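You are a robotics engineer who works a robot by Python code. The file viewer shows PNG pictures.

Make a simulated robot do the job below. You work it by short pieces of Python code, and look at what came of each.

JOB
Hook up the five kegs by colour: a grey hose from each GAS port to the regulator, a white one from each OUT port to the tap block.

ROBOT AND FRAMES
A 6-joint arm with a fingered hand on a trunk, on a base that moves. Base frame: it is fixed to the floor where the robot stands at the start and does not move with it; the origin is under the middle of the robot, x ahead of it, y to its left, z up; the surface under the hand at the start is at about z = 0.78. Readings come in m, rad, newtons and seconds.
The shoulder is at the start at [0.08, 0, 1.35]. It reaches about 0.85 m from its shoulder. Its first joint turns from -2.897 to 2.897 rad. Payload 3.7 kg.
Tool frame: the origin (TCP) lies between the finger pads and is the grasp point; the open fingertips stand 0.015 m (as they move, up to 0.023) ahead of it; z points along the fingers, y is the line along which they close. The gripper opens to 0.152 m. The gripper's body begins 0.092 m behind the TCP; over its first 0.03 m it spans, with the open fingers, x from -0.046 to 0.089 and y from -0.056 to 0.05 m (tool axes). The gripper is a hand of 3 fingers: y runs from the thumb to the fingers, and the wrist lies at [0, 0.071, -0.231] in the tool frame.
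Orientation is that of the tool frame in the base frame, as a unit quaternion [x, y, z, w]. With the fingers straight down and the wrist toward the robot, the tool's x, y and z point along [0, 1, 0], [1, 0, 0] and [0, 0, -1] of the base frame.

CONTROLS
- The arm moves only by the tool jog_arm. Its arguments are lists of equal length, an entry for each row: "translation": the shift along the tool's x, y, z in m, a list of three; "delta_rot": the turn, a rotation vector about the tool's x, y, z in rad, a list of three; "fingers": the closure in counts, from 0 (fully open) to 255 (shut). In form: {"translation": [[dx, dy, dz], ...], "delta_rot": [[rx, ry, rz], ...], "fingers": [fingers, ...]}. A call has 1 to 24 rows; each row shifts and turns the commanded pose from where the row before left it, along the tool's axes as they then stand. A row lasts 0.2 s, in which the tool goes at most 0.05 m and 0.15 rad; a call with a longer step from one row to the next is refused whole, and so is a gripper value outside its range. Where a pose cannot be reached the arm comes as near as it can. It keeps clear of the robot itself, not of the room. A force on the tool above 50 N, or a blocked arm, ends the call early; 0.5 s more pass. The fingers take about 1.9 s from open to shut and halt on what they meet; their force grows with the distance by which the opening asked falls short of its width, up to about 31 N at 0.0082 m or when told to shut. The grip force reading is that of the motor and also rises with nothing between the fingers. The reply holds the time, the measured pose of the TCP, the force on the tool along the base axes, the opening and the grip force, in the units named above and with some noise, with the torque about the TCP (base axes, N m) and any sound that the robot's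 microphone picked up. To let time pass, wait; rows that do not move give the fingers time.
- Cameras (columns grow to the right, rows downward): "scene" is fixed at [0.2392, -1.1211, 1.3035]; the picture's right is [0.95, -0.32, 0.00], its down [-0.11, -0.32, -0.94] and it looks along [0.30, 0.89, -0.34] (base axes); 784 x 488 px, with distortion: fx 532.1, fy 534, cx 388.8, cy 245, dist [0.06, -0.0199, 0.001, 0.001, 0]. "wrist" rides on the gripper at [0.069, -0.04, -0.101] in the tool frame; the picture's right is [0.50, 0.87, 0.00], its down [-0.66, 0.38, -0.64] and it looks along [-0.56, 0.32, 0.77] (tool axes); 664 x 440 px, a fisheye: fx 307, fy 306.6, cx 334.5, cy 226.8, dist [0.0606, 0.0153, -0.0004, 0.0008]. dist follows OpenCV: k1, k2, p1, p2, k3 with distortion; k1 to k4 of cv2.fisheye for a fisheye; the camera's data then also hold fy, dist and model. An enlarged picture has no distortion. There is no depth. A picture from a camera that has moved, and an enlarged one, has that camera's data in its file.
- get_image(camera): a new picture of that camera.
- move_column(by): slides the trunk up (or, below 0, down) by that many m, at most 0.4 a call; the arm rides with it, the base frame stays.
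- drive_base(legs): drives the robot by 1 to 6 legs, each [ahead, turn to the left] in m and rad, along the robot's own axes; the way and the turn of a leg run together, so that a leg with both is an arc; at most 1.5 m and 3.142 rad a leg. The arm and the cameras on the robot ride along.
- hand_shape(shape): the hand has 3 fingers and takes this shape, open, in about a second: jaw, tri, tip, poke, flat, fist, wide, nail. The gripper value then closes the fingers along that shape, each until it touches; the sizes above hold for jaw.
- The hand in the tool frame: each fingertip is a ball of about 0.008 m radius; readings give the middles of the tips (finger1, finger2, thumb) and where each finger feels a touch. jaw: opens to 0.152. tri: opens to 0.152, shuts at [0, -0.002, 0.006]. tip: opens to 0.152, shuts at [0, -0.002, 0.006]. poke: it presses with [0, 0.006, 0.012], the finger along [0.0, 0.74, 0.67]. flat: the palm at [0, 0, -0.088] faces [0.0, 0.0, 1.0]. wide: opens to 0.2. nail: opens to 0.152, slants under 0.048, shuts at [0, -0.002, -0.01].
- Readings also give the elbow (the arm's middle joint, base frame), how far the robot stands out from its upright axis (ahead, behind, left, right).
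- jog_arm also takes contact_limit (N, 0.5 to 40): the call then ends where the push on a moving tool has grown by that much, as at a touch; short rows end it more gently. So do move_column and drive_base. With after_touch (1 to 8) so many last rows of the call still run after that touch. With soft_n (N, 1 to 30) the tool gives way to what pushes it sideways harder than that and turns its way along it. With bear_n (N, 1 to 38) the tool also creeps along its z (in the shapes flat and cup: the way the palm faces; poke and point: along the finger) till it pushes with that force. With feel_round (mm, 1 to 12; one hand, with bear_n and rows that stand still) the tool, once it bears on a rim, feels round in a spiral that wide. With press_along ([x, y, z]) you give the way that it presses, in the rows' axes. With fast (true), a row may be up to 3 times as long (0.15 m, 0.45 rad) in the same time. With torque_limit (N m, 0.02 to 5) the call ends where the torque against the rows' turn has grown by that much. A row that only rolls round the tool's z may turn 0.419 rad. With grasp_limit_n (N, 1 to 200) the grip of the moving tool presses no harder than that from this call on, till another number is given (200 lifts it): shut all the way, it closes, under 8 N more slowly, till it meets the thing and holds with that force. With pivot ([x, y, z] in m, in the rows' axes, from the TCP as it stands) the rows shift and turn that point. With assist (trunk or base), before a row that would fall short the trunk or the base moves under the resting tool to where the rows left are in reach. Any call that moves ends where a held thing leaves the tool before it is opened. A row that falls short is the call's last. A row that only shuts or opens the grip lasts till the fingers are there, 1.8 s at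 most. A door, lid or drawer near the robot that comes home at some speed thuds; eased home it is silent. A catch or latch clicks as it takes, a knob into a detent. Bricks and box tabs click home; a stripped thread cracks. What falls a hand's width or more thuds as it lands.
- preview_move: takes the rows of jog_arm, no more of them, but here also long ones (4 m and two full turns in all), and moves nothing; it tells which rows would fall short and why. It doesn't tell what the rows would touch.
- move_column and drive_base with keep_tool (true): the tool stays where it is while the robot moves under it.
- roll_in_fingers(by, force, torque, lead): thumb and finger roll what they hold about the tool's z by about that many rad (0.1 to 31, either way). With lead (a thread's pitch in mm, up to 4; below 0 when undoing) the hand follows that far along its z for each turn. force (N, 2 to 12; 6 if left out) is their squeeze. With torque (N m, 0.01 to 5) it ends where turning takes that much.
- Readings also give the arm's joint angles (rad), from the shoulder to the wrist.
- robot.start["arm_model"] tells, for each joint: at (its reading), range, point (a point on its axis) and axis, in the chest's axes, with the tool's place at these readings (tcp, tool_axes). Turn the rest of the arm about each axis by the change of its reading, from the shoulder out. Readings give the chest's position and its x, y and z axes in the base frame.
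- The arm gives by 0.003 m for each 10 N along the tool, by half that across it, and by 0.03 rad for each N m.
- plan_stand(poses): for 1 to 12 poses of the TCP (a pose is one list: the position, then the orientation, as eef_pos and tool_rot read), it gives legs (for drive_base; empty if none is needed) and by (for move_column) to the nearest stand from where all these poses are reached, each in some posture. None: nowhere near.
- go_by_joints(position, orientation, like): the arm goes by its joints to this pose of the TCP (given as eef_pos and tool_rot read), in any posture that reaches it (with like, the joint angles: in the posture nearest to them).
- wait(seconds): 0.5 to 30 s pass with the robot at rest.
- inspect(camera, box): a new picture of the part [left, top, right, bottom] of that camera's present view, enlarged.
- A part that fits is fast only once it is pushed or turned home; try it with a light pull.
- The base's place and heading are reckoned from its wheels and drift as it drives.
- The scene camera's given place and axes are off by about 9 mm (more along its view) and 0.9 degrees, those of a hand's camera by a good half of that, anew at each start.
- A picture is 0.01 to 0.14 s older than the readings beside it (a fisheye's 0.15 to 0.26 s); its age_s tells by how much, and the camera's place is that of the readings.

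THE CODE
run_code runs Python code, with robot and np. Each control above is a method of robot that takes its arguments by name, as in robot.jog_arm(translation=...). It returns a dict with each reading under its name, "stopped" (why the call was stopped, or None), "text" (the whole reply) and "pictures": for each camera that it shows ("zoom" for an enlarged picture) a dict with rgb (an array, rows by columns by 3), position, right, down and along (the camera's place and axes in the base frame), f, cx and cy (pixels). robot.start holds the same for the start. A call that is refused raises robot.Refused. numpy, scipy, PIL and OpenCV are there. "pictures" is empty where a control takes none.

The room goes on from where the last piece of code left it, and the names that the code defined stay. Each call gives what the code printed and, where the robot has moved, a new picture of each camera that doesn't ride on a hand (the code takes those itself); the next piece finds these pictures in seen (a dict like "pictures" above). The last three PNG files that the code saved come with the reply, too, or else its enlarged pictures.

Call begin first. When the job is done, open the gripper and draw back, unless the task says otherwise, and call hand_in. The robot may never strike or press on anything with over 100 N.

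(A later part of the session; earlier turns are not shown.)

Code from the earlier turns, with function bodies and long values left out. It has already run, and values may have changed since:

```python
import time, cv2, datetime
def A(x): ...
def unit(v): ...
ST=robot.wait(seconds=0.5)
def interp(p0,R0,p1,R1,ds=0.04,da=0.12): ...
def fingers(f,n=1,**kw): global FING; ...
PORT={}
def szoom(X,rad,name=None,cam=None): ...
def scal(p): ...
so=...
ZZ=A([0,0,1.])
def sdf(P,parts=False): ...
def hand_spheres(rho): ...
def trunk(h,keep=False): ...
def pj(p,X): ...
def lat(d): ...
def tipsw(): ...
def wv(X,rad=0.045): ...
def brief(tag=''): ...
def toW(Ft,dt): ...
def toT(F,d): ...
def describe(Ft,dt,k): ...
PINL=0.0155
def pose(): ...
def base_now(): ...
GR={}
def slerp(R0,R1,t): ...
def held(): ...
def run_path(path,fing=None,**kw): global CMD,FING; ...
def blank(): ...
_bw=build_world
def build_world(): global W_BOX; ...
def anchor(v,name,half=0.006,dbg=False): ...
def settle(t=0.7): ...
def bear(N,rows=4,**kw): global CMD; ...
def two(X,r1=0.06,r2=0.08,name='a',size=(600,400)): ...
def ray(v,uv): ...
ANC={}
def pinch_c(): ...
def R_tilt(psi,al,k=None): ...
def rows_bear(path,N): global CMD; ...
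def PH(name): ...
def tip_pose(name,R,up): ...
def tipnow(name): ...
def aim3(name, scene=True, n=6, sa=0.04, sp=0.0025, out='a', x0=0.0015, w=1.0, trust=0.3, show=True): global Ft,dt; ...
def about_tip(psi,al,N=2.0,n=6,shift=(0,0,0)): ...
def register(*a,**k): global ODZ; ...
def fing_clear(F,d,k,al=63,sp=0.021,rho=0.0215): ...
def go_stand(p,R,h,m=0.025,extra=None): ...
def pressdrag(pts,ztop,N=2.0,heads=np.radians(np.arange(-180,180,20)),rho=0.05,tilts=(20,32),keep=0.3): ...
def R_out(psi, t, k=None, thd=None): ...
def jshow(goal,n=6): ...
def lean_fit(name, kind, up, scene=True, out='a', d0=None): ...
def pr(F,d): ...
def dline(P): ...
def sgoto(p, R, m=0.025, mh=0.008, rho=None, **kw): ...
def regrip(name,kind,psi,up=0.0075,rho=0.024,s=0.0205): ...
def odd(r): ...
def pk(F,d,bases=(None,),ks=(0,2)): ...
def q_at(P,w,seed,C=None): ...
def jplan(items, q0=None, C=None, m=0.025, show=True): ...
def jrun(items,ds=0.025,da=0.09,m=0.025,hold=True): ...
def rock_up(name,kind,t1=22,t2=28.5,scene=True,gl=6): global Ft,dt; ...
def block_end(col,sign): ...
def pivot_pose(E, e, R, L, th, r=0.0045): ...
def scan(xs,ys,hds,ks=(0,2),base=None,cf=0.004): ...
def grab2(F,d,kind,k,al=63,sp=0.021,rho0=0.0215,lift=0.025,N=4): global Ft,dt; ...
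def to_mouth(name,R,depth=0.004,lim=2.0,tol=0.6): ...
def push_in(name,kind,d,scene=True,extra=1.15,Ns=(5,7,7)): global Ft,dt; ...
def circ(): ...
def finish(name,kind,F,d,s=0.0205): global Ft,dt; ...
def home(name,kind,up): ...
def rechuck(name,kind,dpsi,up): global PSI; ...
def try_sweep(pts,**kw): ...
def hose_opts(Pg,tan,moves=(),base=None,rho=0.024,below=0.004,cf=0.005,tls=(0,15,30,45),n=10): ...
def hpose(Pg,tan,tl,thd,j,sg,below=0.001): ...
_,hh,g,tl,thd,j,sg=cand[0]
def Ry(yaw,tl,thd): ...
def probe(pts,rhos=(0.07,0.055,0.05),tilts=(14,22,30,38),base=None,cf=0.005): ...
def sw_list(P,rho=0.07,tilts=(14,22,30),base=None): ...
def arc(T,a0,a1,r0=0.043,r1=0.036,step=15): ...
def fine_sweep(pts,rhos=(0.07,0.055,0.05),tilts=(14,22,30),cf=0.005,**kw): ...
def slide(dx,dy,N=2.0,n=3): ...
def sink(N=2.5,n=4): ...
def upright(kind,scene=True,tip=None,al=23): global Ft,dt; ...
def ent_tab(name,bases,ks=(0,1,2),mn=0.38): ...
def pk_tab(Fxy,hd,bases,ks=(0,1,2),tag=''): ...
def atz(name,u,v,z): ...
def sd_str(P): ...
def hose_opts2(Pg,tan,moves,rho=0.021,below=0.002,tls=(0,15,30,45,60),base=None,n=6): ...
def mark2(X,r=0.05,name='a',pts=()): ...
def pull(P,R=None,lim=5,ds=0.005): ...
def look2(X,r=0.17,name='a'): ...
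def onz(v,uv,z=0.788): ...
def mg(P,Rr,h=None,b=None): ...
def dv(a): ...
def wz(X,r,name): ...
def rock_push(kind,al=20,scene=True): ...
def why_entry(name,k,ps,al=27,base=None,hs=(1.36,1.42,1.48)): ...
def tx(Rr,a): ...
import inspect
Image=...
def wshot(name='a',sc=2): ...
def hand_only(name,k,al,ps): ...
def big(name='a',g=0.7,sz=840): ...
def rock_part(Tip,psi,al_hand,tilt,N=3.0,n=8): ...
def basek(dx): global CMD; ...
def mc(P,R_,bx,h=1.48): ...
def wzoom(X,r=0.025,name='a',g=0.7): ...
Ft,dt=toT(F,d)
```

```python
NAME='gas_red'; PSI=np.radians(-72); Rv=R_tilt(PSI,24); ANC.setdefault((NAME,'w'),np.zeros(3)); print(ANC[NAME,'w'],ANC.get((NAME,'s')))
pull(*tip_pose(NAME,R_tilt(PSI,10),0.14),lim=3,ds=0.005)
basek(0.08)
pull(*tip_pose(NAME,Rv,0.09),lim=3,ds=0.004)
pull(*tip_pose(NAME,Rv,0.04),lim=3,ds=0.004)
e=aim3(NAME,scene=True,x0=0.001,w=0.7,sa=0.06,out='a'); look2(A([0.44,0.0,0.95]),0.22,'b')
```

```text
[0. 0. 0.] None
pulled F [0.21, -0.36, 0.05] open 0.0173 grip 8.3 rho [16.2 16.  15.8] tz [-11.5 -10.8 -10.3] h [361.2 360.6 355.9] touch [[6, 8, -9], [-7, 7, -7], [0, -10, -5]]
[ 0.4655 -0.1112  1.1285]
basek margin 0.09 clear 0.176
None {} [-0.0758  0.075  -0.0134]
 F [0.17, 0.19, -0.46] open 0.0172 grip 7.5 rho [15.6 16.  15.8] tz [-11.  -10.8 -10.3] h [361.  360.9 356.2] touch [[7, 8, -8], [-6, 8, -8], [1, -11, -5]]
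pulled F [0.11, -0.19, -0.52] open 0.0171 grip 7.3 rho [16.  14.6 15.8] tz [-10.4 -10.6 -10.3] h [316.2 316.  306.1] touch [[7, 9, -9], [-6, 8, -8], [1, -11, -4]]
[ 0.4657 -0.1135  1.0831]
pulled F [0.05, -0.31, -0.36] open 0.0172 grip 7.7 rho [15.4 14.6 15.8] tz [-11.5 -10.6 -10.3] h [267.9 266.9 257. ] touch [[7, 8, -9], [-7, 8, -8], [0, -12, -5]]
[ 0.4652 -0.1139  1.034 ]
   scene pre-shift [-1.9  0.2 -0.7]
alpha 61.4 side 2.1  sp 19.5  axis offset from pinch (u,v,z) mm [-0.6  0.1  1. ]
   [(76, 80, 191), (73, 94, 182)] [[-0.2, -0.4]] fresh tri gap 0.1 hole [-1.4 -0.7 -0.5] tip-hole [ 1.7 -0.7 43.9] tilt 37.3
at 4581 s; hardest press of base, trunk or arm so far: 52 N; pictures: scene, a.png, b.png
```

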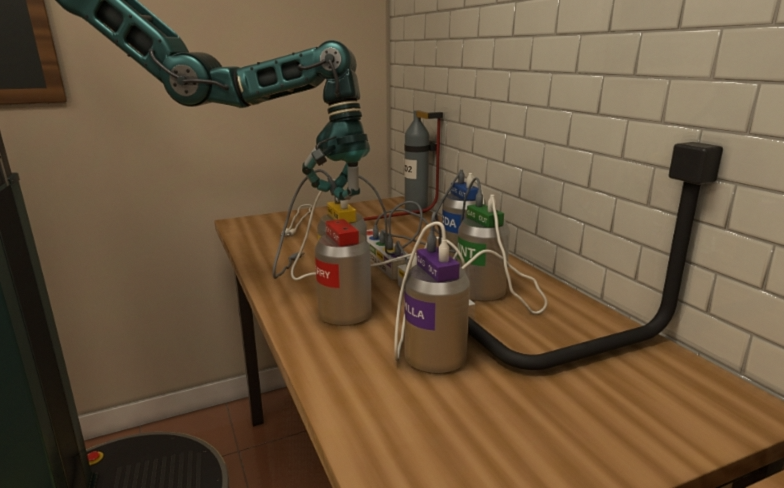

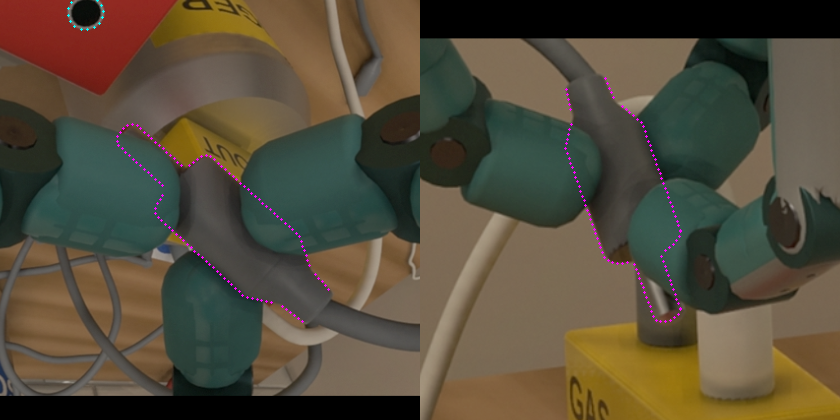

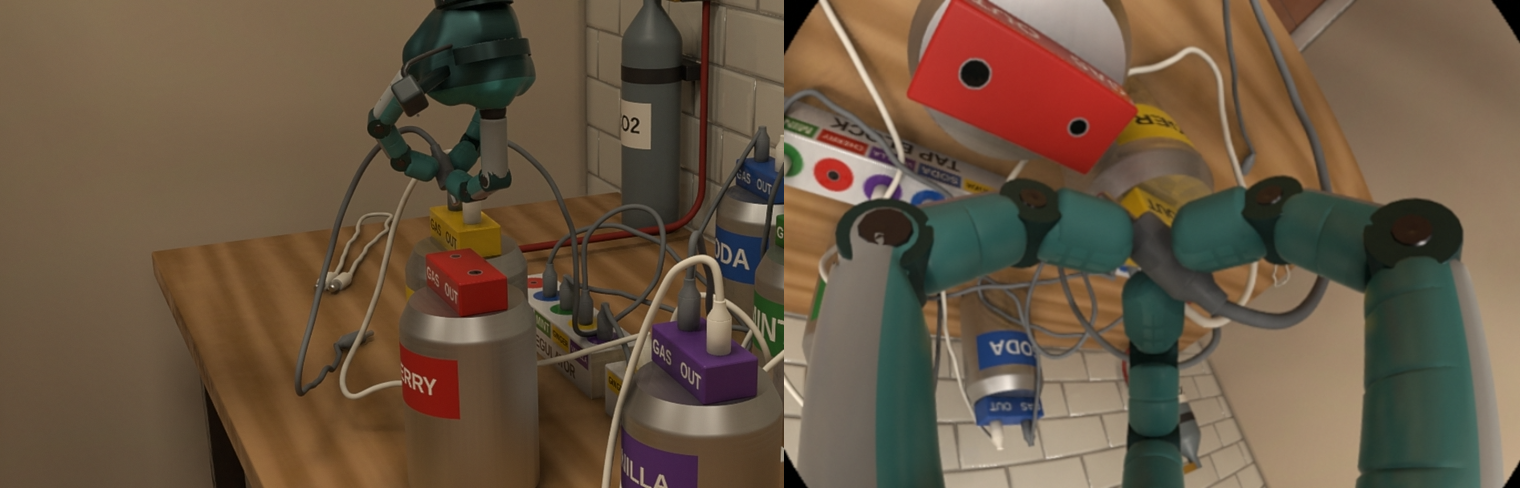

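```python
H=hand_spheres(0.0158)
for ps in (-50,-60,-72,-100,-115,-130):
  for al in (24,28,32):
    R_=R_tilt(np.radians(ps),al); s=[]
    g=tip_pose(NAME,R_,-0.003); D=sdf(g[0]+H[:,:3]@R_.T,True)-H[:,3:4]
    for sl in (slice(14,21),slice(0,14),slice(21,None)):
        Dd=D[sl]; i,j=np.unravel_index(Dd.argmin(),Dd.shape); s.append('%d,%d:%.1f'%(i+sl.start,j,Dd.min()*1000))
    print(ps,al,s,mg(*g))
blank()
```

```text
-50 24 ['16,5:1.4', '0,5:16.1', '25,5:69.6'] (0.26, -2.7)
-50 28 ['16,5:-0.2', '0,5:17.4', '25,5:66.8'] (0.25, -2.7)
-50 32 ['16,5:-1.9', '0,5:18.5', '25,5:64.1'] (0.09, -2.7)
-60 24 ['16,5:1.4', '0,5:15.9', '25,5:70.2'] (0.43, -2.5)
-60 28 ['16,5:-0.2', '0,5:17.3', '25,5:66.8'] (0.4, -2.5)
-60 32 ['16,5:-1.9', '0,5:18.5', '25,5:63.6'] (0.17, -2.5)
-72 24 ['16,5:1.4', '0,5:15.9', '25,5:73.5'] (0.49, -2.3)
-72 28 ['16,5:-0.2', '0,5:17.3', '25,5:69.7'] (0.44, -2.3)
-72 32 ['16,5:-1.9', '0,5:18.5', '23,5:66.0'] (0.27, -2.4)
-100 24 ['16,5:1.4', '7,5:15.9', '23,5:74.6'] (0.36, -1.8)
-100 28 ['16,5:-0.2', '7,5:17.3', '23,5:70.5'] (0.37, -1.9)
-100 32 ['16,5:-1.9', '0,5:18.5', '23,5:66.0'] (0.39, -1.9)
-115 24 ['16,5:1.4', '7,5:16.0', '23,5:74.9'] (0.28, -1.6)
-115 28 ['16,5:-0.2', '7,5:17.3', '23,5:71.2'] (0.29, -1.6)
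-115 32 ['16,5:-1.9', '7,5:18.5', '23,5:67.2'] (0.3, -1.7)
-130 24 ['16,5:1.4', '0,5:16.2', '23,5:76.5'] (0.19, -1.4)
-130 28 ['16,5:-0.2', '0,5:17.4', '23,5:73.7'] (0.21, -1.4)
-130 32 ['16,5:-1.9', '0,5:18.5', '23,5:70.6'] (0.22, -1.4)
at 4581 s; hardest press of base, trunk or arm so far: 52 N; pictures: a.png
```

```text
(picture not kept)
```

```python
Rv=R_tilt(PSI,25)
g=tip_pose(NAME,Rv,0.012); r=run_path(interp(*pose(),*g,0.003),contact_limit=3); brief()
e=aim3(NAME,scene=True,x0=0.001,w=0.7,sa=0.04,out='b')
ANC[NAME,'w'][:2]+=0.0007*A([np.cos(PSI),np.sin(PSI)])
to_mouth(NAME,Rv); e=sink(); brief()
two(PORT[NAME]+[0,0,0.004],0.025,0.022); big('a',0.6,400)
```

```text
F [-0.4, 0.0, -0.6] open 0.0171 grip 7.9 rho [15.4 14.6 15.8] tz [-11.5 -10.6 -10.3] h [236.3 235.3 225.2] touch [[7, 8, -8], [-7, 7, -7], [0, -11, -5]]
   scene pre-shift [-2.1  0.1 -1.2]
alpha 59.2 side 0.5  sp 18.9  axis offset from pinch (u,v,z) mm [-1.3  1.5  2.2]
   [(74, 84, 194), (89, 99, 186)] [[-0.0, 0.3]] fresh tri gap 0.2 hole [-1.9 -0.8 -0.2] tip-hole [ 0.7  1.4 10.9] tilt 34.6
above [-0.6 -0.4  4. ] 4
STOP: stopped in row 8: the force on the tool changed by as much as was asked; the commanded pos
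mouth [ 0.2  0.9 -2.5]
 F [-0.59, 0.1, -0.54] open 0.017 grip 7.9 rho [16.2 14.6 15.8] tz [-10.9 -10.6 -10.3] h [222.4 221.9 211.8] touch [[8, 8, -9], [-8, 8, -9], [0, -11, -5]]
sink [-0.5  1.  -4.5] [-0.56, 0.26, 1.79]
 F [-0.56, 0.26, 1.79] open 0.0176 grip 11.2 rho [15.2 14.6 15.8] tz [-10.5 -10.6 -11.6] h [219.9 219.9 211.1] touch [[7, 8, -8], [-7, 8, -8], [0, -10, -5]]
at 4596 s; hardest press of base, trunk or arm so far: 52 N; pictures: scene, b.png, a.png
```

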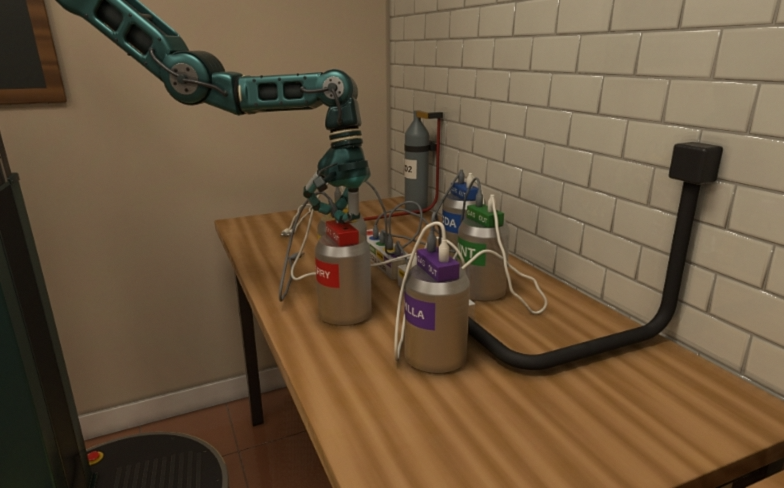

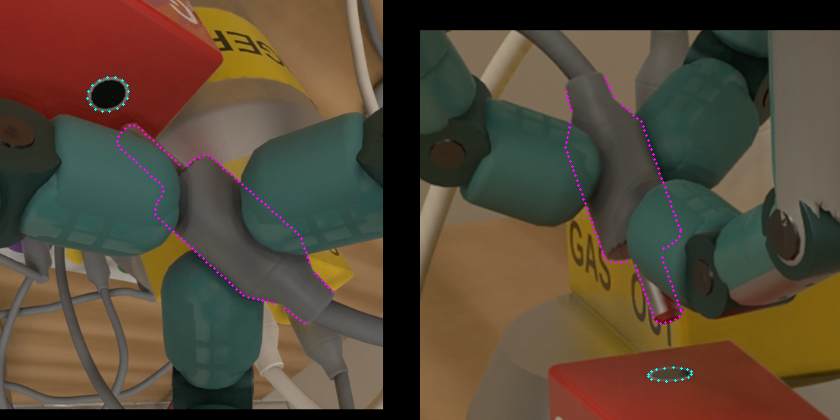

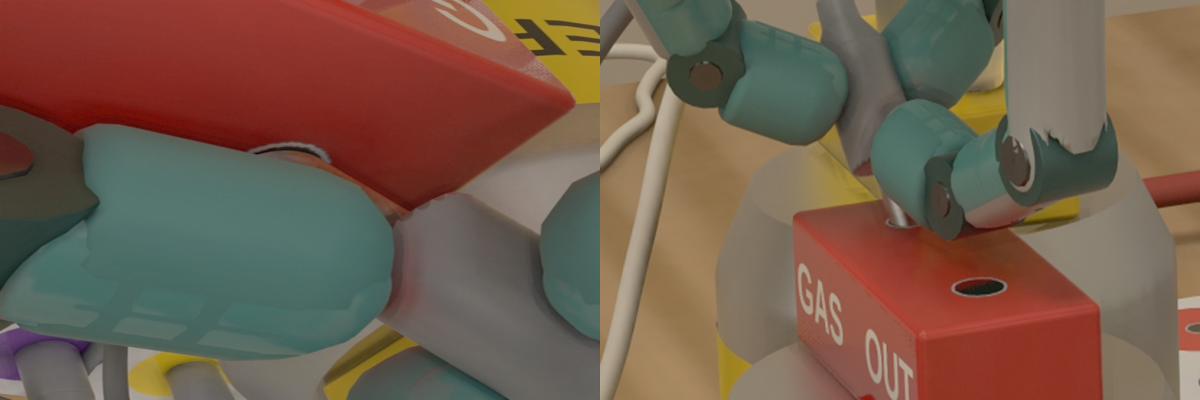

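```python
fingers(255,1,grasp_limit_n=8); F,d=toW(Ft,dt); Tip=F+PINL*d; Tip[:2]=(Tip[:2]*2+PH(NAME)[:2])/3
Ft,dt=rock_part(Tip,PSI,22,17,N=2.5); brief(); print(tipnow(NAME))
F,d=lean_fit(NAME,'g',0.011,scene=True,d0=toW(Ft,dt)[1],out='b')
Ft,dt=toT(F,d); describe(Ft,dt,2)
dep=(PINL-(F[2]-PH(NAME)[2])/-d[2])*1000
if held() and dep>2: F,d=upright('g',tip=F+PINL*d,al=19,scene=True)
```

```text
stopped in row 6: the held thing left the tool; the commanded pose is now the measured one {'stopped in row 6': 'the held thing left the tool; the commanded pose is now the measured one'}
 F [-1.0, 1.9, 1.4] open 0.0175 grip 8.0 rho [15.5 14.6 14.1] tz [-11.5 -10.6 -12.4] h [222.1 221.1 213.9] touch [[6, 8, -9], [-7, 8, -10], [4, -8, -6]]
[-1.3842  7.0835 -8.125 ]
lean fit: face [-1.   6.3 10. ] d [ 0.108 -0.466 -0.878] tilt 28.6 depth 4.1 [(92, 109, 191), (93, 97, 189)]
alpha 52.5 side 2.2  sp 18.0  axis offset from pinch (u,v,z) mm [-0.7  0.5  0.9]
end q [ 0.42  0.71  0.96 -0.27 -1.42 -2.31] 0.53
stopped in row 5: the held thing left the tool; the commanded pose is now the measured one {'stopped in row 5': 'the held thing left the tool; the commanded pose is now the measured one'}
rocked F [-0.7, 2.1, -0.2] open 0.0169 grip 7.8 rho [15.5 16.5 13.7] tz [-11.5 -10.  -12.2] h [221.7 220.3 213.9] touch [[8, 8, -8], [-7, 8, -9], None]
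lean fit: face [-0.5 -0.4 14.4] d [ 0.023  0.029 -0.999] tilt 2.1 depth 1.1 [(31, 48, 164), (59, 72, 180)]
alpha 21.8 side -2.1  sp 11.0  axis offset from pinch (u,v,z) mm [12.8  4.1 -4.9]
at 4601 s; hardest press of base, trunk or arm so far: 52 N; pictures: scene, b.png, a.png
```

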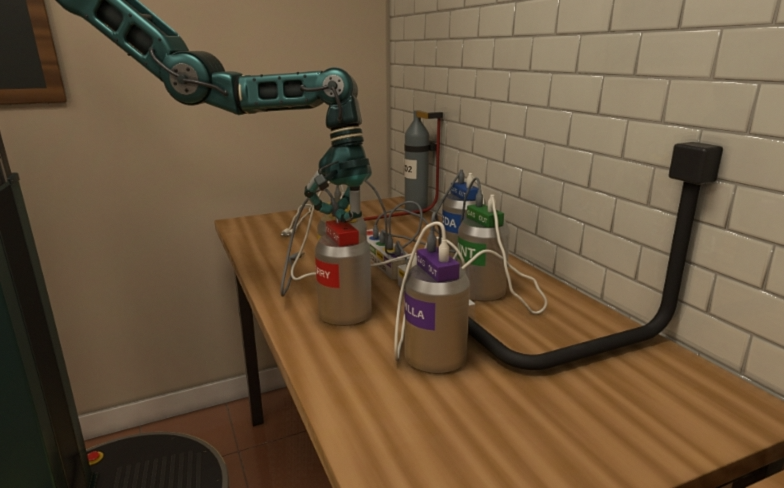

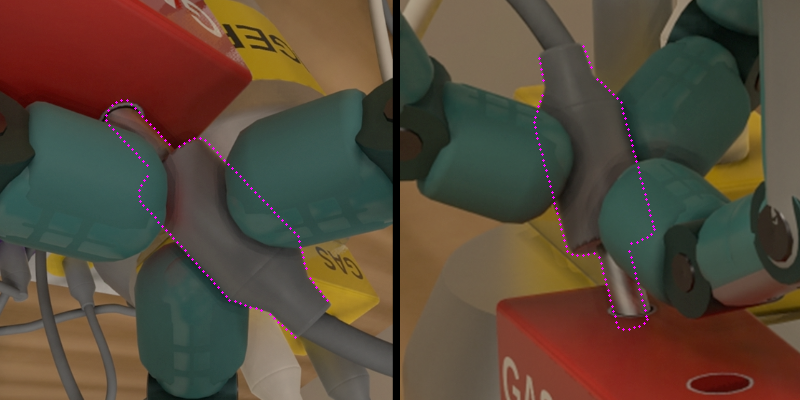

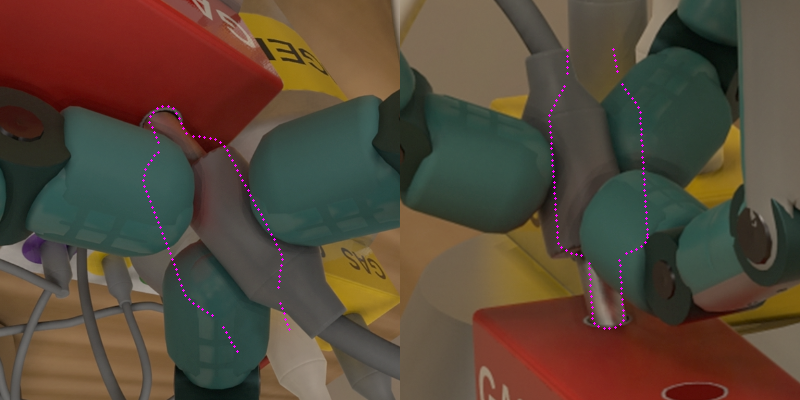

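```python
def tilt_dir(t,psi=None):
    psi=PSI if psi is None else psi; return unit(-ZZ+np.tan(np.radians(t))*A([np.cos(psi),np.sin(psi),0]))
def geo_tilt():
    Ct,s=pinch_c(); p,R=pose(); return unit(PH(NAME)-[0,0,0.003]-(p+R@Ct))
def rock_loop(kind,al,scene,n=4,N=2.5):
    global Ft,dt
    for i in range(n):
        fingers(255,2,grasp_limit_n=8); bear(N,4); brief()
        F,d=lean_fit(NAME,kind,0.012,scene=scene,d0=geo_tilt(),out='a'); Ft,dt=toT(F,d); describe(Ft,dt,GR['k'])
        tl=np.degrees(np.arccos(-d[2])); dep=(PINL-(F[2]-PH(NAME)[2])/-d[2])*1000
        if tl<8 or dep<1.2 or not held() or i==n-1: return F,d,tl,dep
        rock_part(F+PINL*d,PSI,al,-2,N=3.0,n=max(4,int(tl/2)))
F,d,tl,dep=rock_loop('g',20,True,n=2)
```

```text
F [-0.96, 2.18, 1.93] open 0.0169 grip 7.7 rho [15.5 16.5 13.7] tz [-11.5 -10.  -12.2] h [221.5 220.1 213.7] touch [[8, 8, -8], [-7, 8, -10], None]
lean fit: face [-0.6 -1.9 14. ] d [ 0.042  0.11  -0.993] tilt 6.7 depth 1.4 [(34, 48, 155), (64, 78, 177)]
alpha 17.7 side -4.4  sp 9.9  axis offset from pinch (u,v,z) mm [14.   6.3 -4. ]
at 4604 s; hardest press of base, trunk or arm so far: 52 N; pictures: scene, a.png
```

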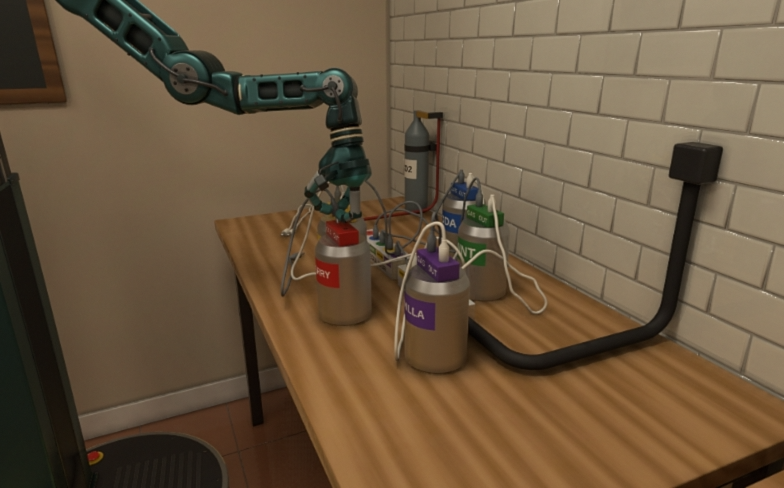

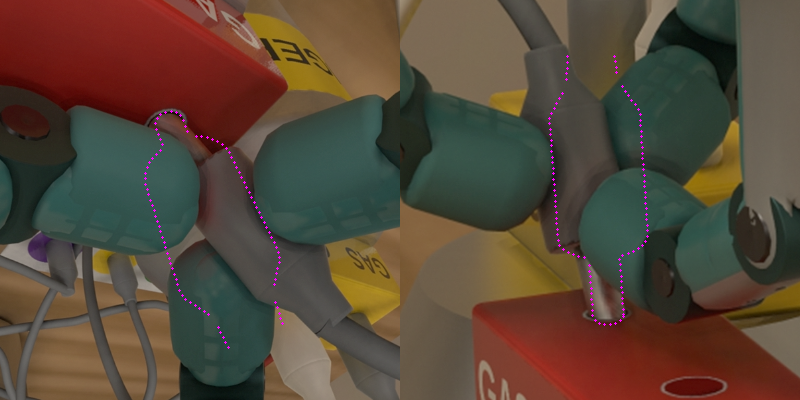

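```python
def geo_tilt():
    t=tipsw(); m=np.mean([t[i] for i in range(3) if i!=GR['k']],0); return unit(PH(NAME)-[0,0,0.003]-m)
print(geo_tilt())
F,d,tl,dep=rock_loop('g',20,True,n=2)
```

```text
[-0.0181 -0.4071 -0.9132]
 F [-2.1, 2.0, 2.1] open 0.0169 grip 8.5 rho [15.5 16.5 13.7] tz [-11.5 -10.  -12.2] h [221.8 220.4 214. ] touch [[8, 8, -8], [-7, 9, -10], None]
lean fit: face [-0.5  5.5 11.3] d [ 0.069 -0.399 -0.914] tilt 23.9 depth 3.1 [(100, 113, 189), (97, 109, 193)]
alpha 46.7 side 3.1  sp 16.1  axis offset from pinch (u,v,z) mm [-0.1  2.7 -0.1]
stopped in row 2: the held thing left the tool; the commanded pose is now the measured one {'stopped in row 2': 'the held thing left the tool; the commanded pose is now the measured one'}
 F [-1.16, 1.55, 1.39] open 0.0176 grip 7.7 rho [15.5 15.8 13.2] tz [-11.5 -10.8 -12. ] h [220.8 220.1 213. ] touch [[9, 8, -8], [-6, 8, -9], None]
lean fit: face [-0.2  6.9 12.2] d [ 0.088 -0.45  -0.889] tilt 27.3 depth 1.8 [(93, 110, 192), (90, 104, 190)]
alpha 50.1 side 3.0  sp 14.4  axis offset from pinch (u,v,z) mm [-0.4  1.1  0.4]
at 4609 s; hardest press of base, trunk or arm so far: 52 N; pictures: scene, a.png
```

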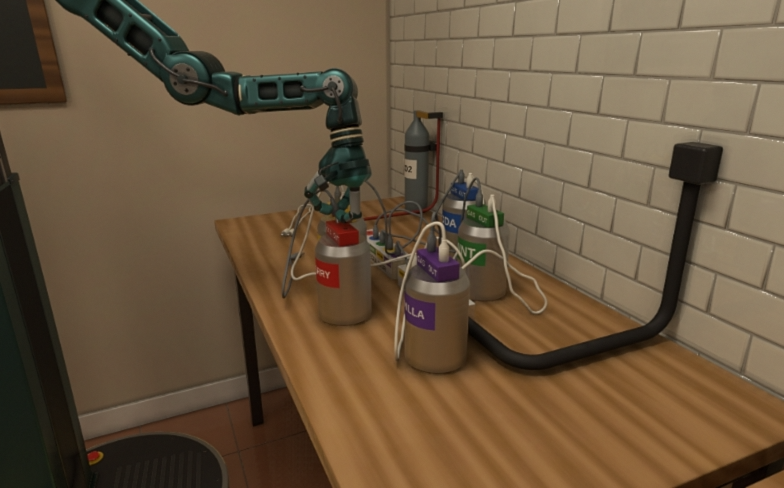

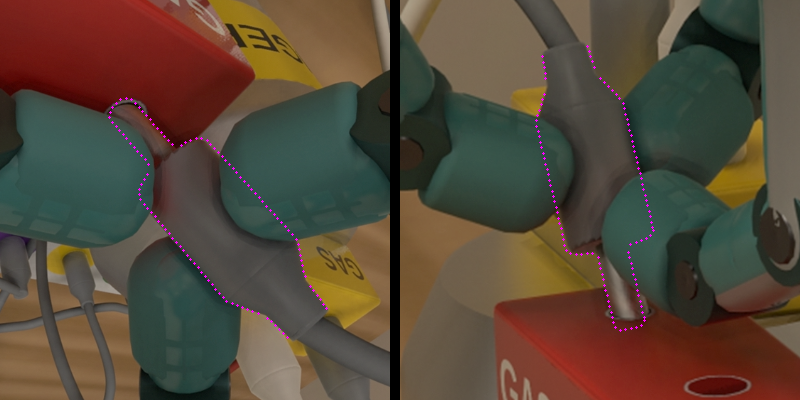

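```python
def rock_until(Tip,al,tilt=-2,N=3.0,grip=10,tries=6):
    global Ft,dt
    for i in range(tries):
        fingers(255,1,grasp_limit_n=grip)
        Ct,s=pinch_c(); p,R=pose(); d0=unit(Tip-(p+R@Ct)); tl=np.degrees(np.arccos(-d0[2])); n=int(np.clip(abs(tl-tilt)/2,3,16))
        a,b=rock_part(Tip,PSI,al,tilt,N=N,n=n); stopped=ST['stopped']; brief()
        p,R=pose(); d1=R.T@unit(Tip-(p+R@Ct)); Ft,dt=Ct+s*d1,d1
        if not stopped or not held(): break
F,d=toW(Ft,dt); Tip=F+PINL*d; Tip[2]=PH(NAME)[2]-0.003; print(Tip-PH(NAME))
rock_until(Tip,20,tilt=10)
F,d=lean_fit(NAME,'g',0.012,scene=True,d0=geo_tilt(),out='a'); Ft,dt=toT(F,d); describe(Ft,dt,2)
```

```text
[ 0.0011 -0.0001 -0.003 ]
stopped in row 7: the held thing left the tool; the commanded pose is now the measured one {'stopped in row 7': 'the held thing left the tool; the commanded pose is now the measured one'}
 F [-1.2, 1.7, 0.6] open 0.0165 grip 9.9 rho [15.5 15.  11.5] tz [-11.5 -10.6 -13.2] h [221.5 220.7 216.3] touch [[8, 8, -8], [-7, 8, -8], None]
None {}
 F [-0.2, 3.5, 3.6] open 0.0166 grip 10.1 rho [15.5 16.2 11.5] tz [-11.5 -10.6 -13.2] h [221.6 220.6 216.4] touch [[8, 8, -9], [-7, 6, -7], None]
lean fit: face [-0.6 -1.1 15.1] d [ 0.14   0.034 -0.99 ] tilt 8.3 depth 0.2 [(46, 62, 160), (89, 107, 180)]
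alpha 20.7 side -8.5  sp 10.2  axis offset from pinch (u,v,z) mm [ 5.7  5.2 -1.3]
at 4613 s; hardest press of base, trunk or arm so far: 52 N; pictures: scene, a.png
```

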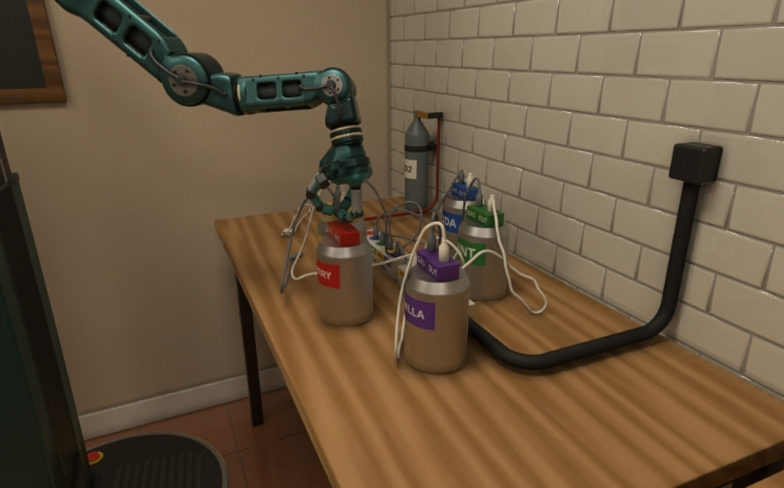

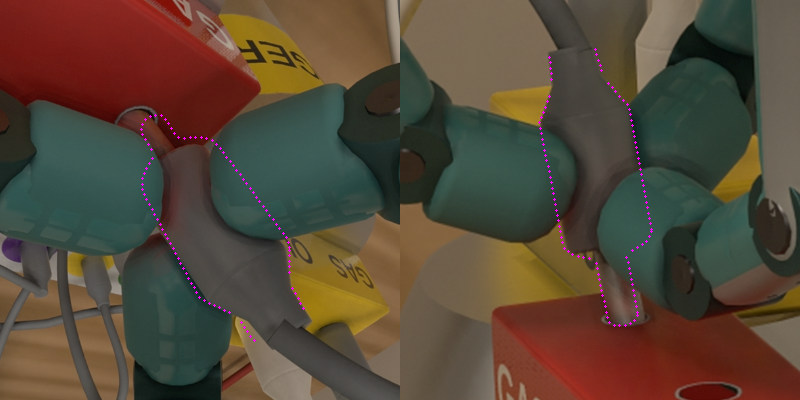

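```python
s1=scal(szoom(A([0.471,-0.153,0.87]),0.12))
fingers(255,2,grasp_limit_n=6); settle(0.5); brief()
p,R=pose(); rows_bear([(p+A([0,0.0015,0])*t,R) for t in (0.5,1)],2.5); bear(2.5,4); brief()
s2=scal(szoom(A([0.471,-0.153,0.87]),0.12))
Image.fromarray(np.concatenate([s1['rgb'],s2['rgb']],1)).save('a.png')
dif=np.abs(s1['rgb'].astype(int)-s2['rgb'].astype(int)).sum(2); Image.fromarray(np.clip(dif*3,0,255).astype(np.uint8)).save('b.png')
```

```text
F [-0.34, 0.94, 2.2] open 0.0172 grip 5.9 rho [15.5 16.2 13.8] tz [-11.5 -10.6 -12.3] h [222.1 221.1 215.3] touch [[6, 8, -11], [-7, 8, -8], None]
 F [-0.09, 0.29, 2.11] open 0.0172 grip 5.6 rho [15.5 16.2 13.8] tz [-11.5 -10.6 -12.3] h [220.5 219.5 213.6] touch [[8, 8, -10], [-7, 8, -9], None]
at 4619 s; hardest press of base, trunk or arm so far: 52 N; pictures: scene, a.png, b.png
```

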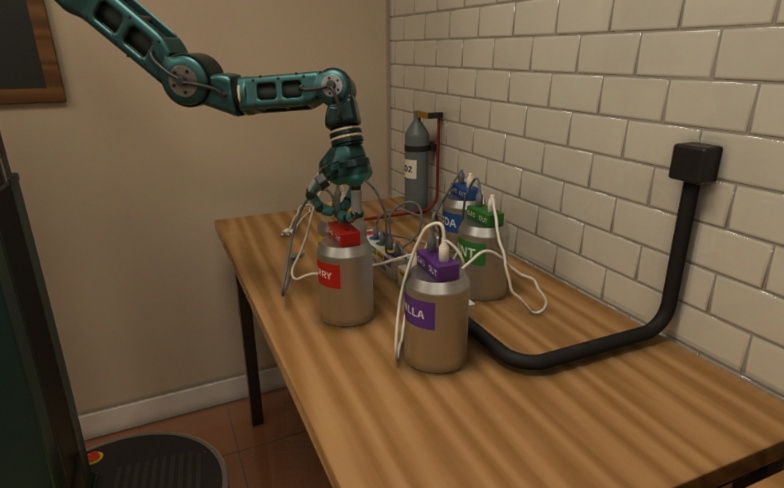

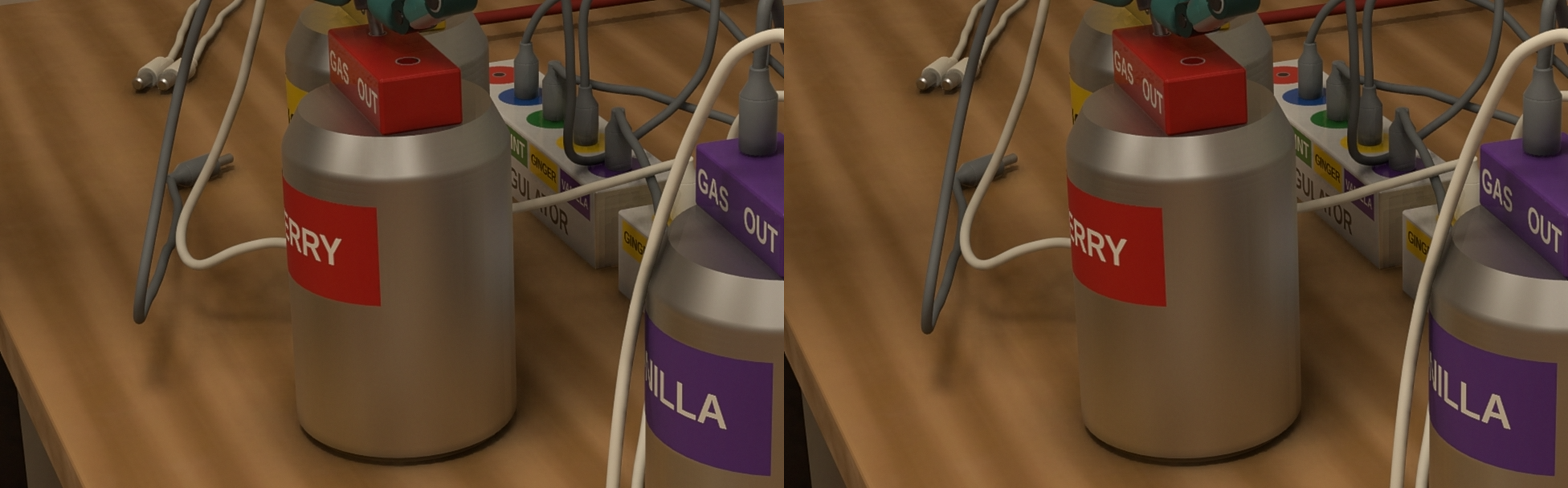

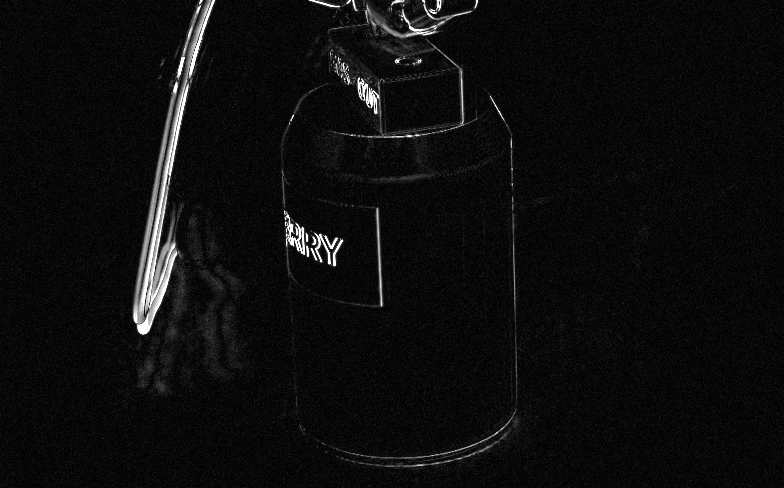

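```python
v=wv(PORT['gas_red']+[0,-0.02,0.0],0.05); s=scal(szoom(PORT['gas_red']+[0,-0.02,0.01],0.05))
def dots(v,pts):
    im=v['rgb'].copy()
    for P in pts:
        u=pj(v,A(P)[None])[0]; cv2.drawMarker(im,(int(u[0]),int(u[1])),(0,255,255),cv2.MARKER_CROSS,14,1)
    return im
Image.fromarray(dots(v,[PH('gas_red'),PORT['out_red']+ANC['gas_red','w']])).save('a.png')
print(ANC.get(('gas_red','s')))
sa=anchor(s,'out_red'); print(None if sa is None else sa['_anch'])
Image.fromarray(dots(s,[PORT['gas_red'],PORT['out_red']])).save('b.png')
```

```text
[0.0007 0.0013 0.    ]
None
at 4621 s; hardest press of base, trunk or arm so far: 52 N; pictures: a.png, b.png
```

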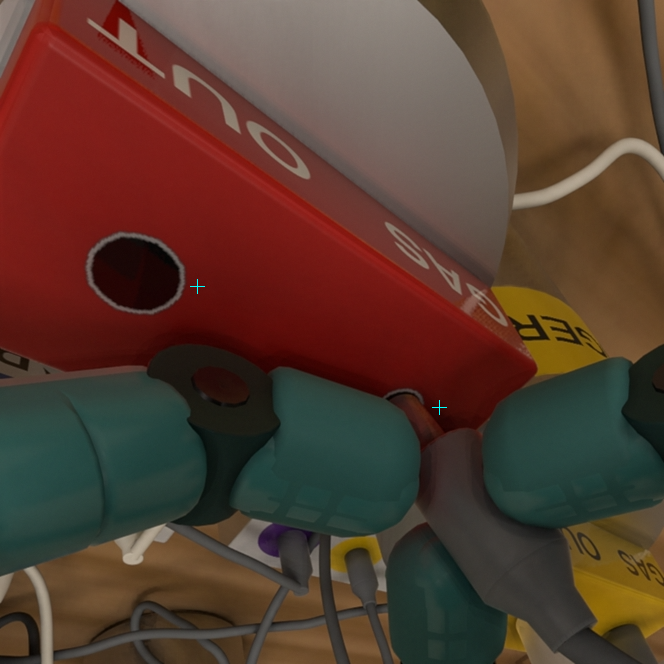

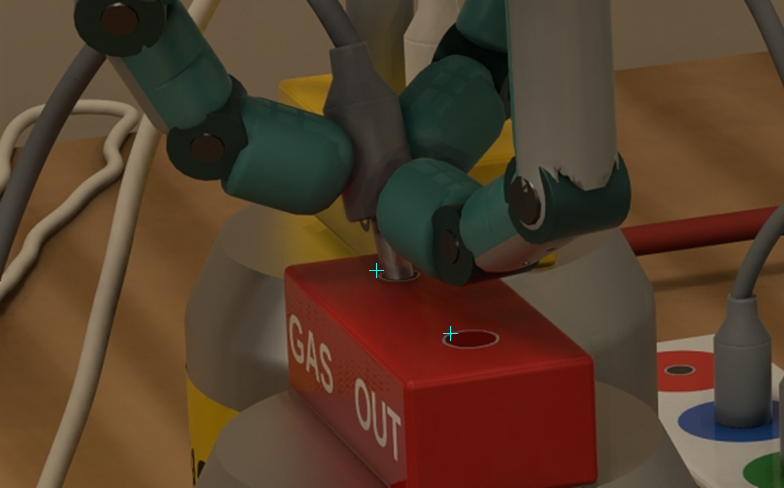

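```python
def onplane(v,uv,z):
    o,r=ray(v,A(uv,float)); return o+r*(z-o[2])/r[2]
zz=PH('gas_red')[2]; Hg=onplane(v,(403,405),zz); Ho=onplane(v,(136,273),zz)
sg=Hg-PH('gas_red'); so=Ho-(PORT['out_red']+ANC['gas_red','w']); print(sg*1000,so*1000,np.linalg.norm(Hg-Ho))
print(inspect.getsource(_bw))
```

```text
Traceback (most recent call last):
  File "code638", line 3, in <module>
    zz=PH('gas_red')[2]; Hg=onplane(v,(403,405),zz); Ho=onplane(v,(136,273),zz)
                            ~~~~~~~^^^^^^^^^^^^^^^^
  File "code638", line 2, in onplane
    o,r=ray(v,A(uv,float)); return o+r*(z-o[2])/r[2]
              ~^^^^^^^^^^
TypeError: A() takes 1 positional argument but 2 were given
at 4621 s; hardest press of base, trunk or arm so far: 52 N; pictures: none, as the robot has not moved
```

```python
def onplane(v,uv,z):
    o,r=ray(v,np.array(uv,float)); return o+r*(z-o[2])/r[2]
zz=PH('gas_red')[2]; Hg=onplane(v,(403,405),zz); Ho=onplane(v,(136,273),zz)
sg=Hg-PH('gas_red'); so=Ho-(PORT['out_red']+ANC['gas_red','w']); print(sg*1000,so*1000,np.linalg.norm(Hg-Ho))
blank()
```

```text
[ 3.3464 -6.3038  0.    ] [ 2.8741 -6.9439  0.1384] 0.04674112631775847
at 4621 s; hardest press of base, trunk or arm so far: 52 N; pictures: a.png
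```

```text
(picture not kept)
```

```python
PORT0_red={k:PORT[k].copy() for k in ('gas_red','out_red')}
PORT['gas_red']=PORT['gas_red']+[0.0032,-0.0065,0]; PORT['out_red']=PORT['out_red']+[0.003,-0.0068,0]; build_world()
F,d=lean_fit(NAME,'g',0.012,scene=True,d0=geo_tilt(),out='b'); Ft,dt=toT(F,d); describe(Ft,dt,2)
Tip=F+PINL*d; print((Tip-PH(NAME))*1000)
```

```text
lean fit: face [-1.1  4.2 12.3] d [ 0.099 -0.288 -0.953] tilt 17.7 depth 2.6 [(108, 112, 185), (95, 106, 195)]
alpha 38.1 side -0.5  sp 14.2  axis offset from pinch (u,v,z) mm [ 2.8  0.  -2.2]
[ 0.4486 -0.2656 -2.4383]
at 4623 s; hardest press of base, trunk or arm so far: 52 N; pictures: b.png
```

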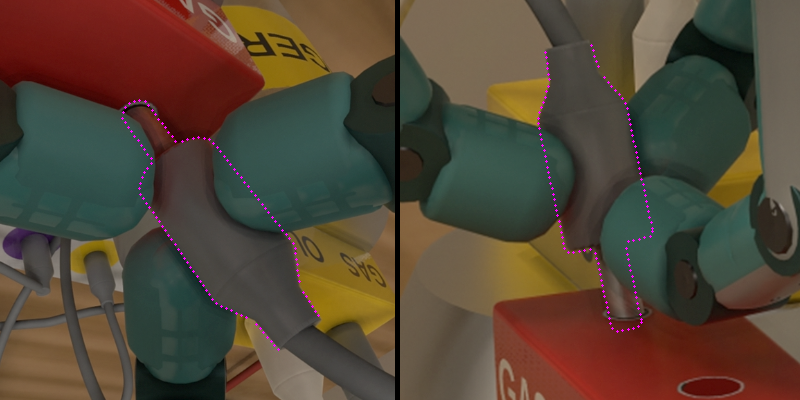

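```python
Tip[2]=PH(NAME)[2]-0.003
rock_until(Tip,21,tilt=8,N=3.0,grip=6,tries=4); bear(3,3); brief()
F,d=lean_fit(NAME,'g',0.012,scene=True,d0=geo_tilt(),out='b'); Ft,dt=toT(F,d); describe(Ft,dt,2)
```

```text
None {}
 F [-0.3, 1.8, 3.1] open 0.0172 grip 5.7 rho [15.5 16.2 13.8] tz [-11.5 -10.6 -12.3] h [221.4 220.6 214.6] touch [[7, 7, -9], [-8, 8, -9], None]
 F [-0.46, 1.6, 2.58] open 0.0172 grip 6.4 rho [15.5 16.2 13.8] tz [-11.5 -10.6 -12.3] h [221.4 220.6 214.6] touch [[7, 8, -9], [-8, 7, -8], None]
lean fit: face [-1.3  4.3 12.3] d [ 0.09  -0.272 -0.958] tilt 16.7 depth 2.7 [(94, 107, 185), (109, 115, 195)]
alpha 37.2 side 0.1  sp 14.0  axis offset from pinch (u,v,z) mm [-0.3  0.3  0.2]
at 4628 s; hardest press of base, trunk or arm so far: 52 N; pictures: scene, b.png
```

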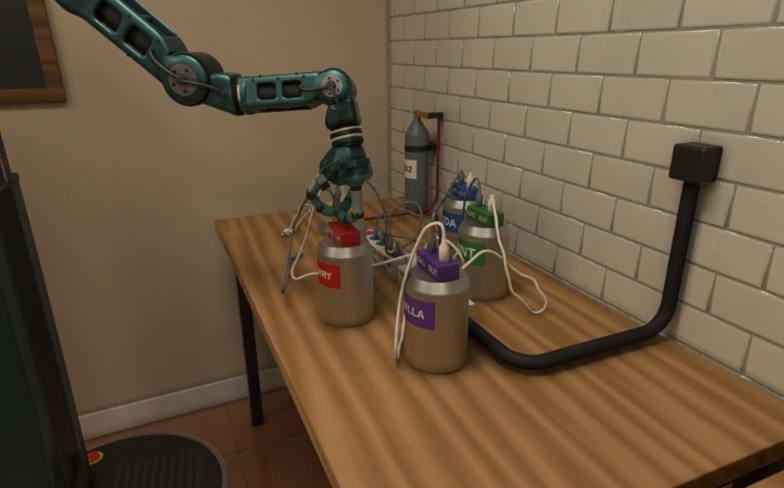

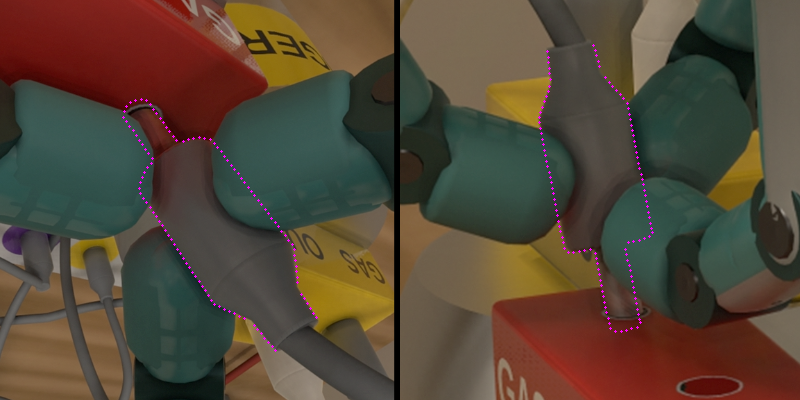

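```python
e_=A([np.cos(PSI),np.sin(PSI),0])
for i in range(4):
    p,R=pose(); r=rows_bear([(p+(e_*0.0025+ZZ*0.0003)*t,R) for t in (0.33,0.66,1,1)],3.0); bear(3,3); f=A(ST['mean force']); print(i,r['stopped'],f,(pose()[0]*1000).round(1),np.degrees(np.arccos(-geo_tilt()[2])).round(1))
    if np.linalg.norm(f[:2])>2.8 or not held(): break
brief(); F,d=lean_fit(NAME,'g',0.012,scene=True,d0=tilt_dir(8),out='b'); Ft,dt=toT(F,d); describe(Ft,dt,2)
```

```text
0 None [-0.74  2.14  2.71] [ 469.7 -135.   987.4] 12.2
1 None [-0.61  2.03  2.41] [ 470.8 -137.8  986.9] 6.7
2 None [-1.02  1.7   2.62] [ 470.  -139.9  985.7] 3.1
3 None [-0.54  2.76  2.82] [ 471.  -141.1  984.8] 0.1
 F [-0.54, 2.76, 2.82] open 0.0171 grip 5.9 rho [15.5 16.2 13.8] tz [-11.5 -10.6 -12.3] h [218.3 217.5 211.4] touch [[7, 8, -7], [-8, 9, -6], None]
lean fit: face [-1.  -1.3 12.3] d [ 0.026  0.127 -0.992] tilt 7.4 depth 3.1 [(51, 74, 161), (85, 99, 175)]
alpha 14.2 side -3.6  sp 10.2  axis offset from pinch (u,v,z) mm [ 2.   2.  -0.4]
at 4638 s; hardest press of base, trunk or arm so far: 52 N; pictures: scene, b.png
```

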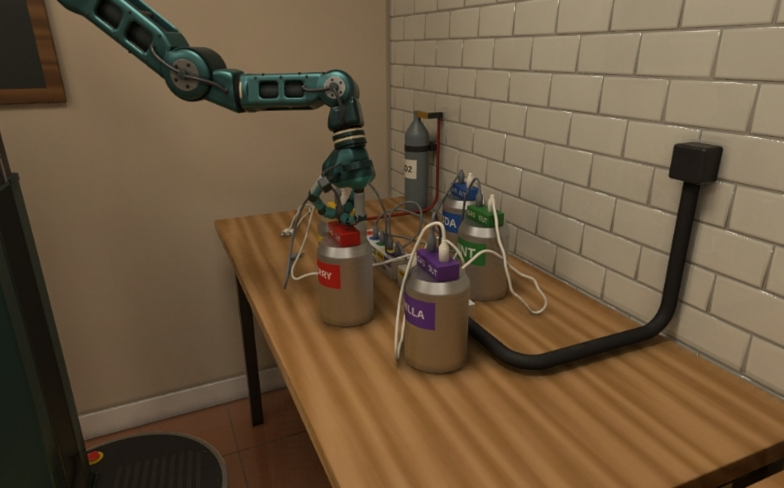

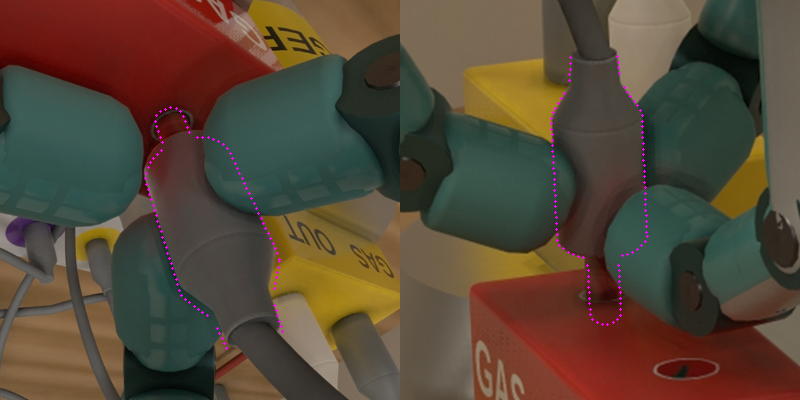

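```python
F,d=lean_fit(NAME,'g',0.0075,scene=True,out='b'); Ft,dt=toT(F,d); describe(Ft,dt,2)
```

```text
lean fit: face [-0.9 -1.  10.2] d [ 0.022  0.106 -0.994] tilt 6.2 depth 5.2 [(91, 102, 159), (87, 98, 177)]
alpha 15.3 side -3.1  sp 12.3  axis offset from pinch (u,v,z) mm [ 1.7  1.8 -0.4]
at 4640 s; hardest press of base, trunk or arm so far: 52 N; pictures: b.png
```

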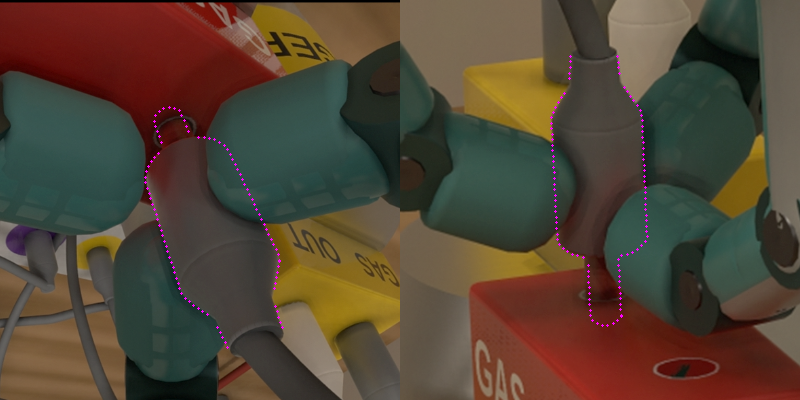

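```python
Ct,s=pinch_c(); p,R=pose(); C=p+R@Ct; R1=R_tilt(PSI,16); path=[]
for t in np.linspace(0,1,6)[1:]:
    Rt=slerp(R,R1,t); path.append((C-e_*0.002*t-Rt@Ct,Rt))
r=rows_bear(path,3); print(r['stopped']); bear(3,3); brief()
fingers(255,1,grasp_limit_n=12)
for N in (5,6): bear(N,5); brief()
F,d=lean_fit(NAME,'g',0.006,scene=True,out='b'); Ft,dt=toT(F,d); describe(Ft,dt,2)
```

```text
None
 F [-0.2, 2.41, 2.8] open 0.0172 grip 5.9 rho [15.5 16.2 13.8] tz [-11.5 -10.6 -12.3] h [218.1 217.3 213. ] touch [[7, 9, -8], [-8, 9, -6], None]
 F [-0.58, 2.61, 4.2] open 0.0162 grip 12.1 rho [15.5 16.2 11.2] tz [-11.5 -10.6 -14.7] h [217.7 216.9 215.6] touch [[7, 8, -6], [-8, 10, -5], None]
 F [-0.62, 3.56, 5.49] open 0.0163 grip 12.0 rho [15.5 16.2 11.2] tz [-11.5 -10.6 -14.7] h [217.4 216.6 215.3] touch [[7, 8, -7], [-8, 9, -5], None]
lean fit: face [-0.7 -1.2 10.6] d [ 0.041  0.098 -0.994] tilt 6.1 depth 4.9 [(73, 82, 153), (87, 98, 178)]
alpha 11.2 side -3.8  sp 10.8  axis offset from pinch (u,v,z) mm [ 3.3  2.2 -0.5]
at 4647 s; hardest press of base, trunk or arm so far: 52 N; pictures: scene, b.png
```

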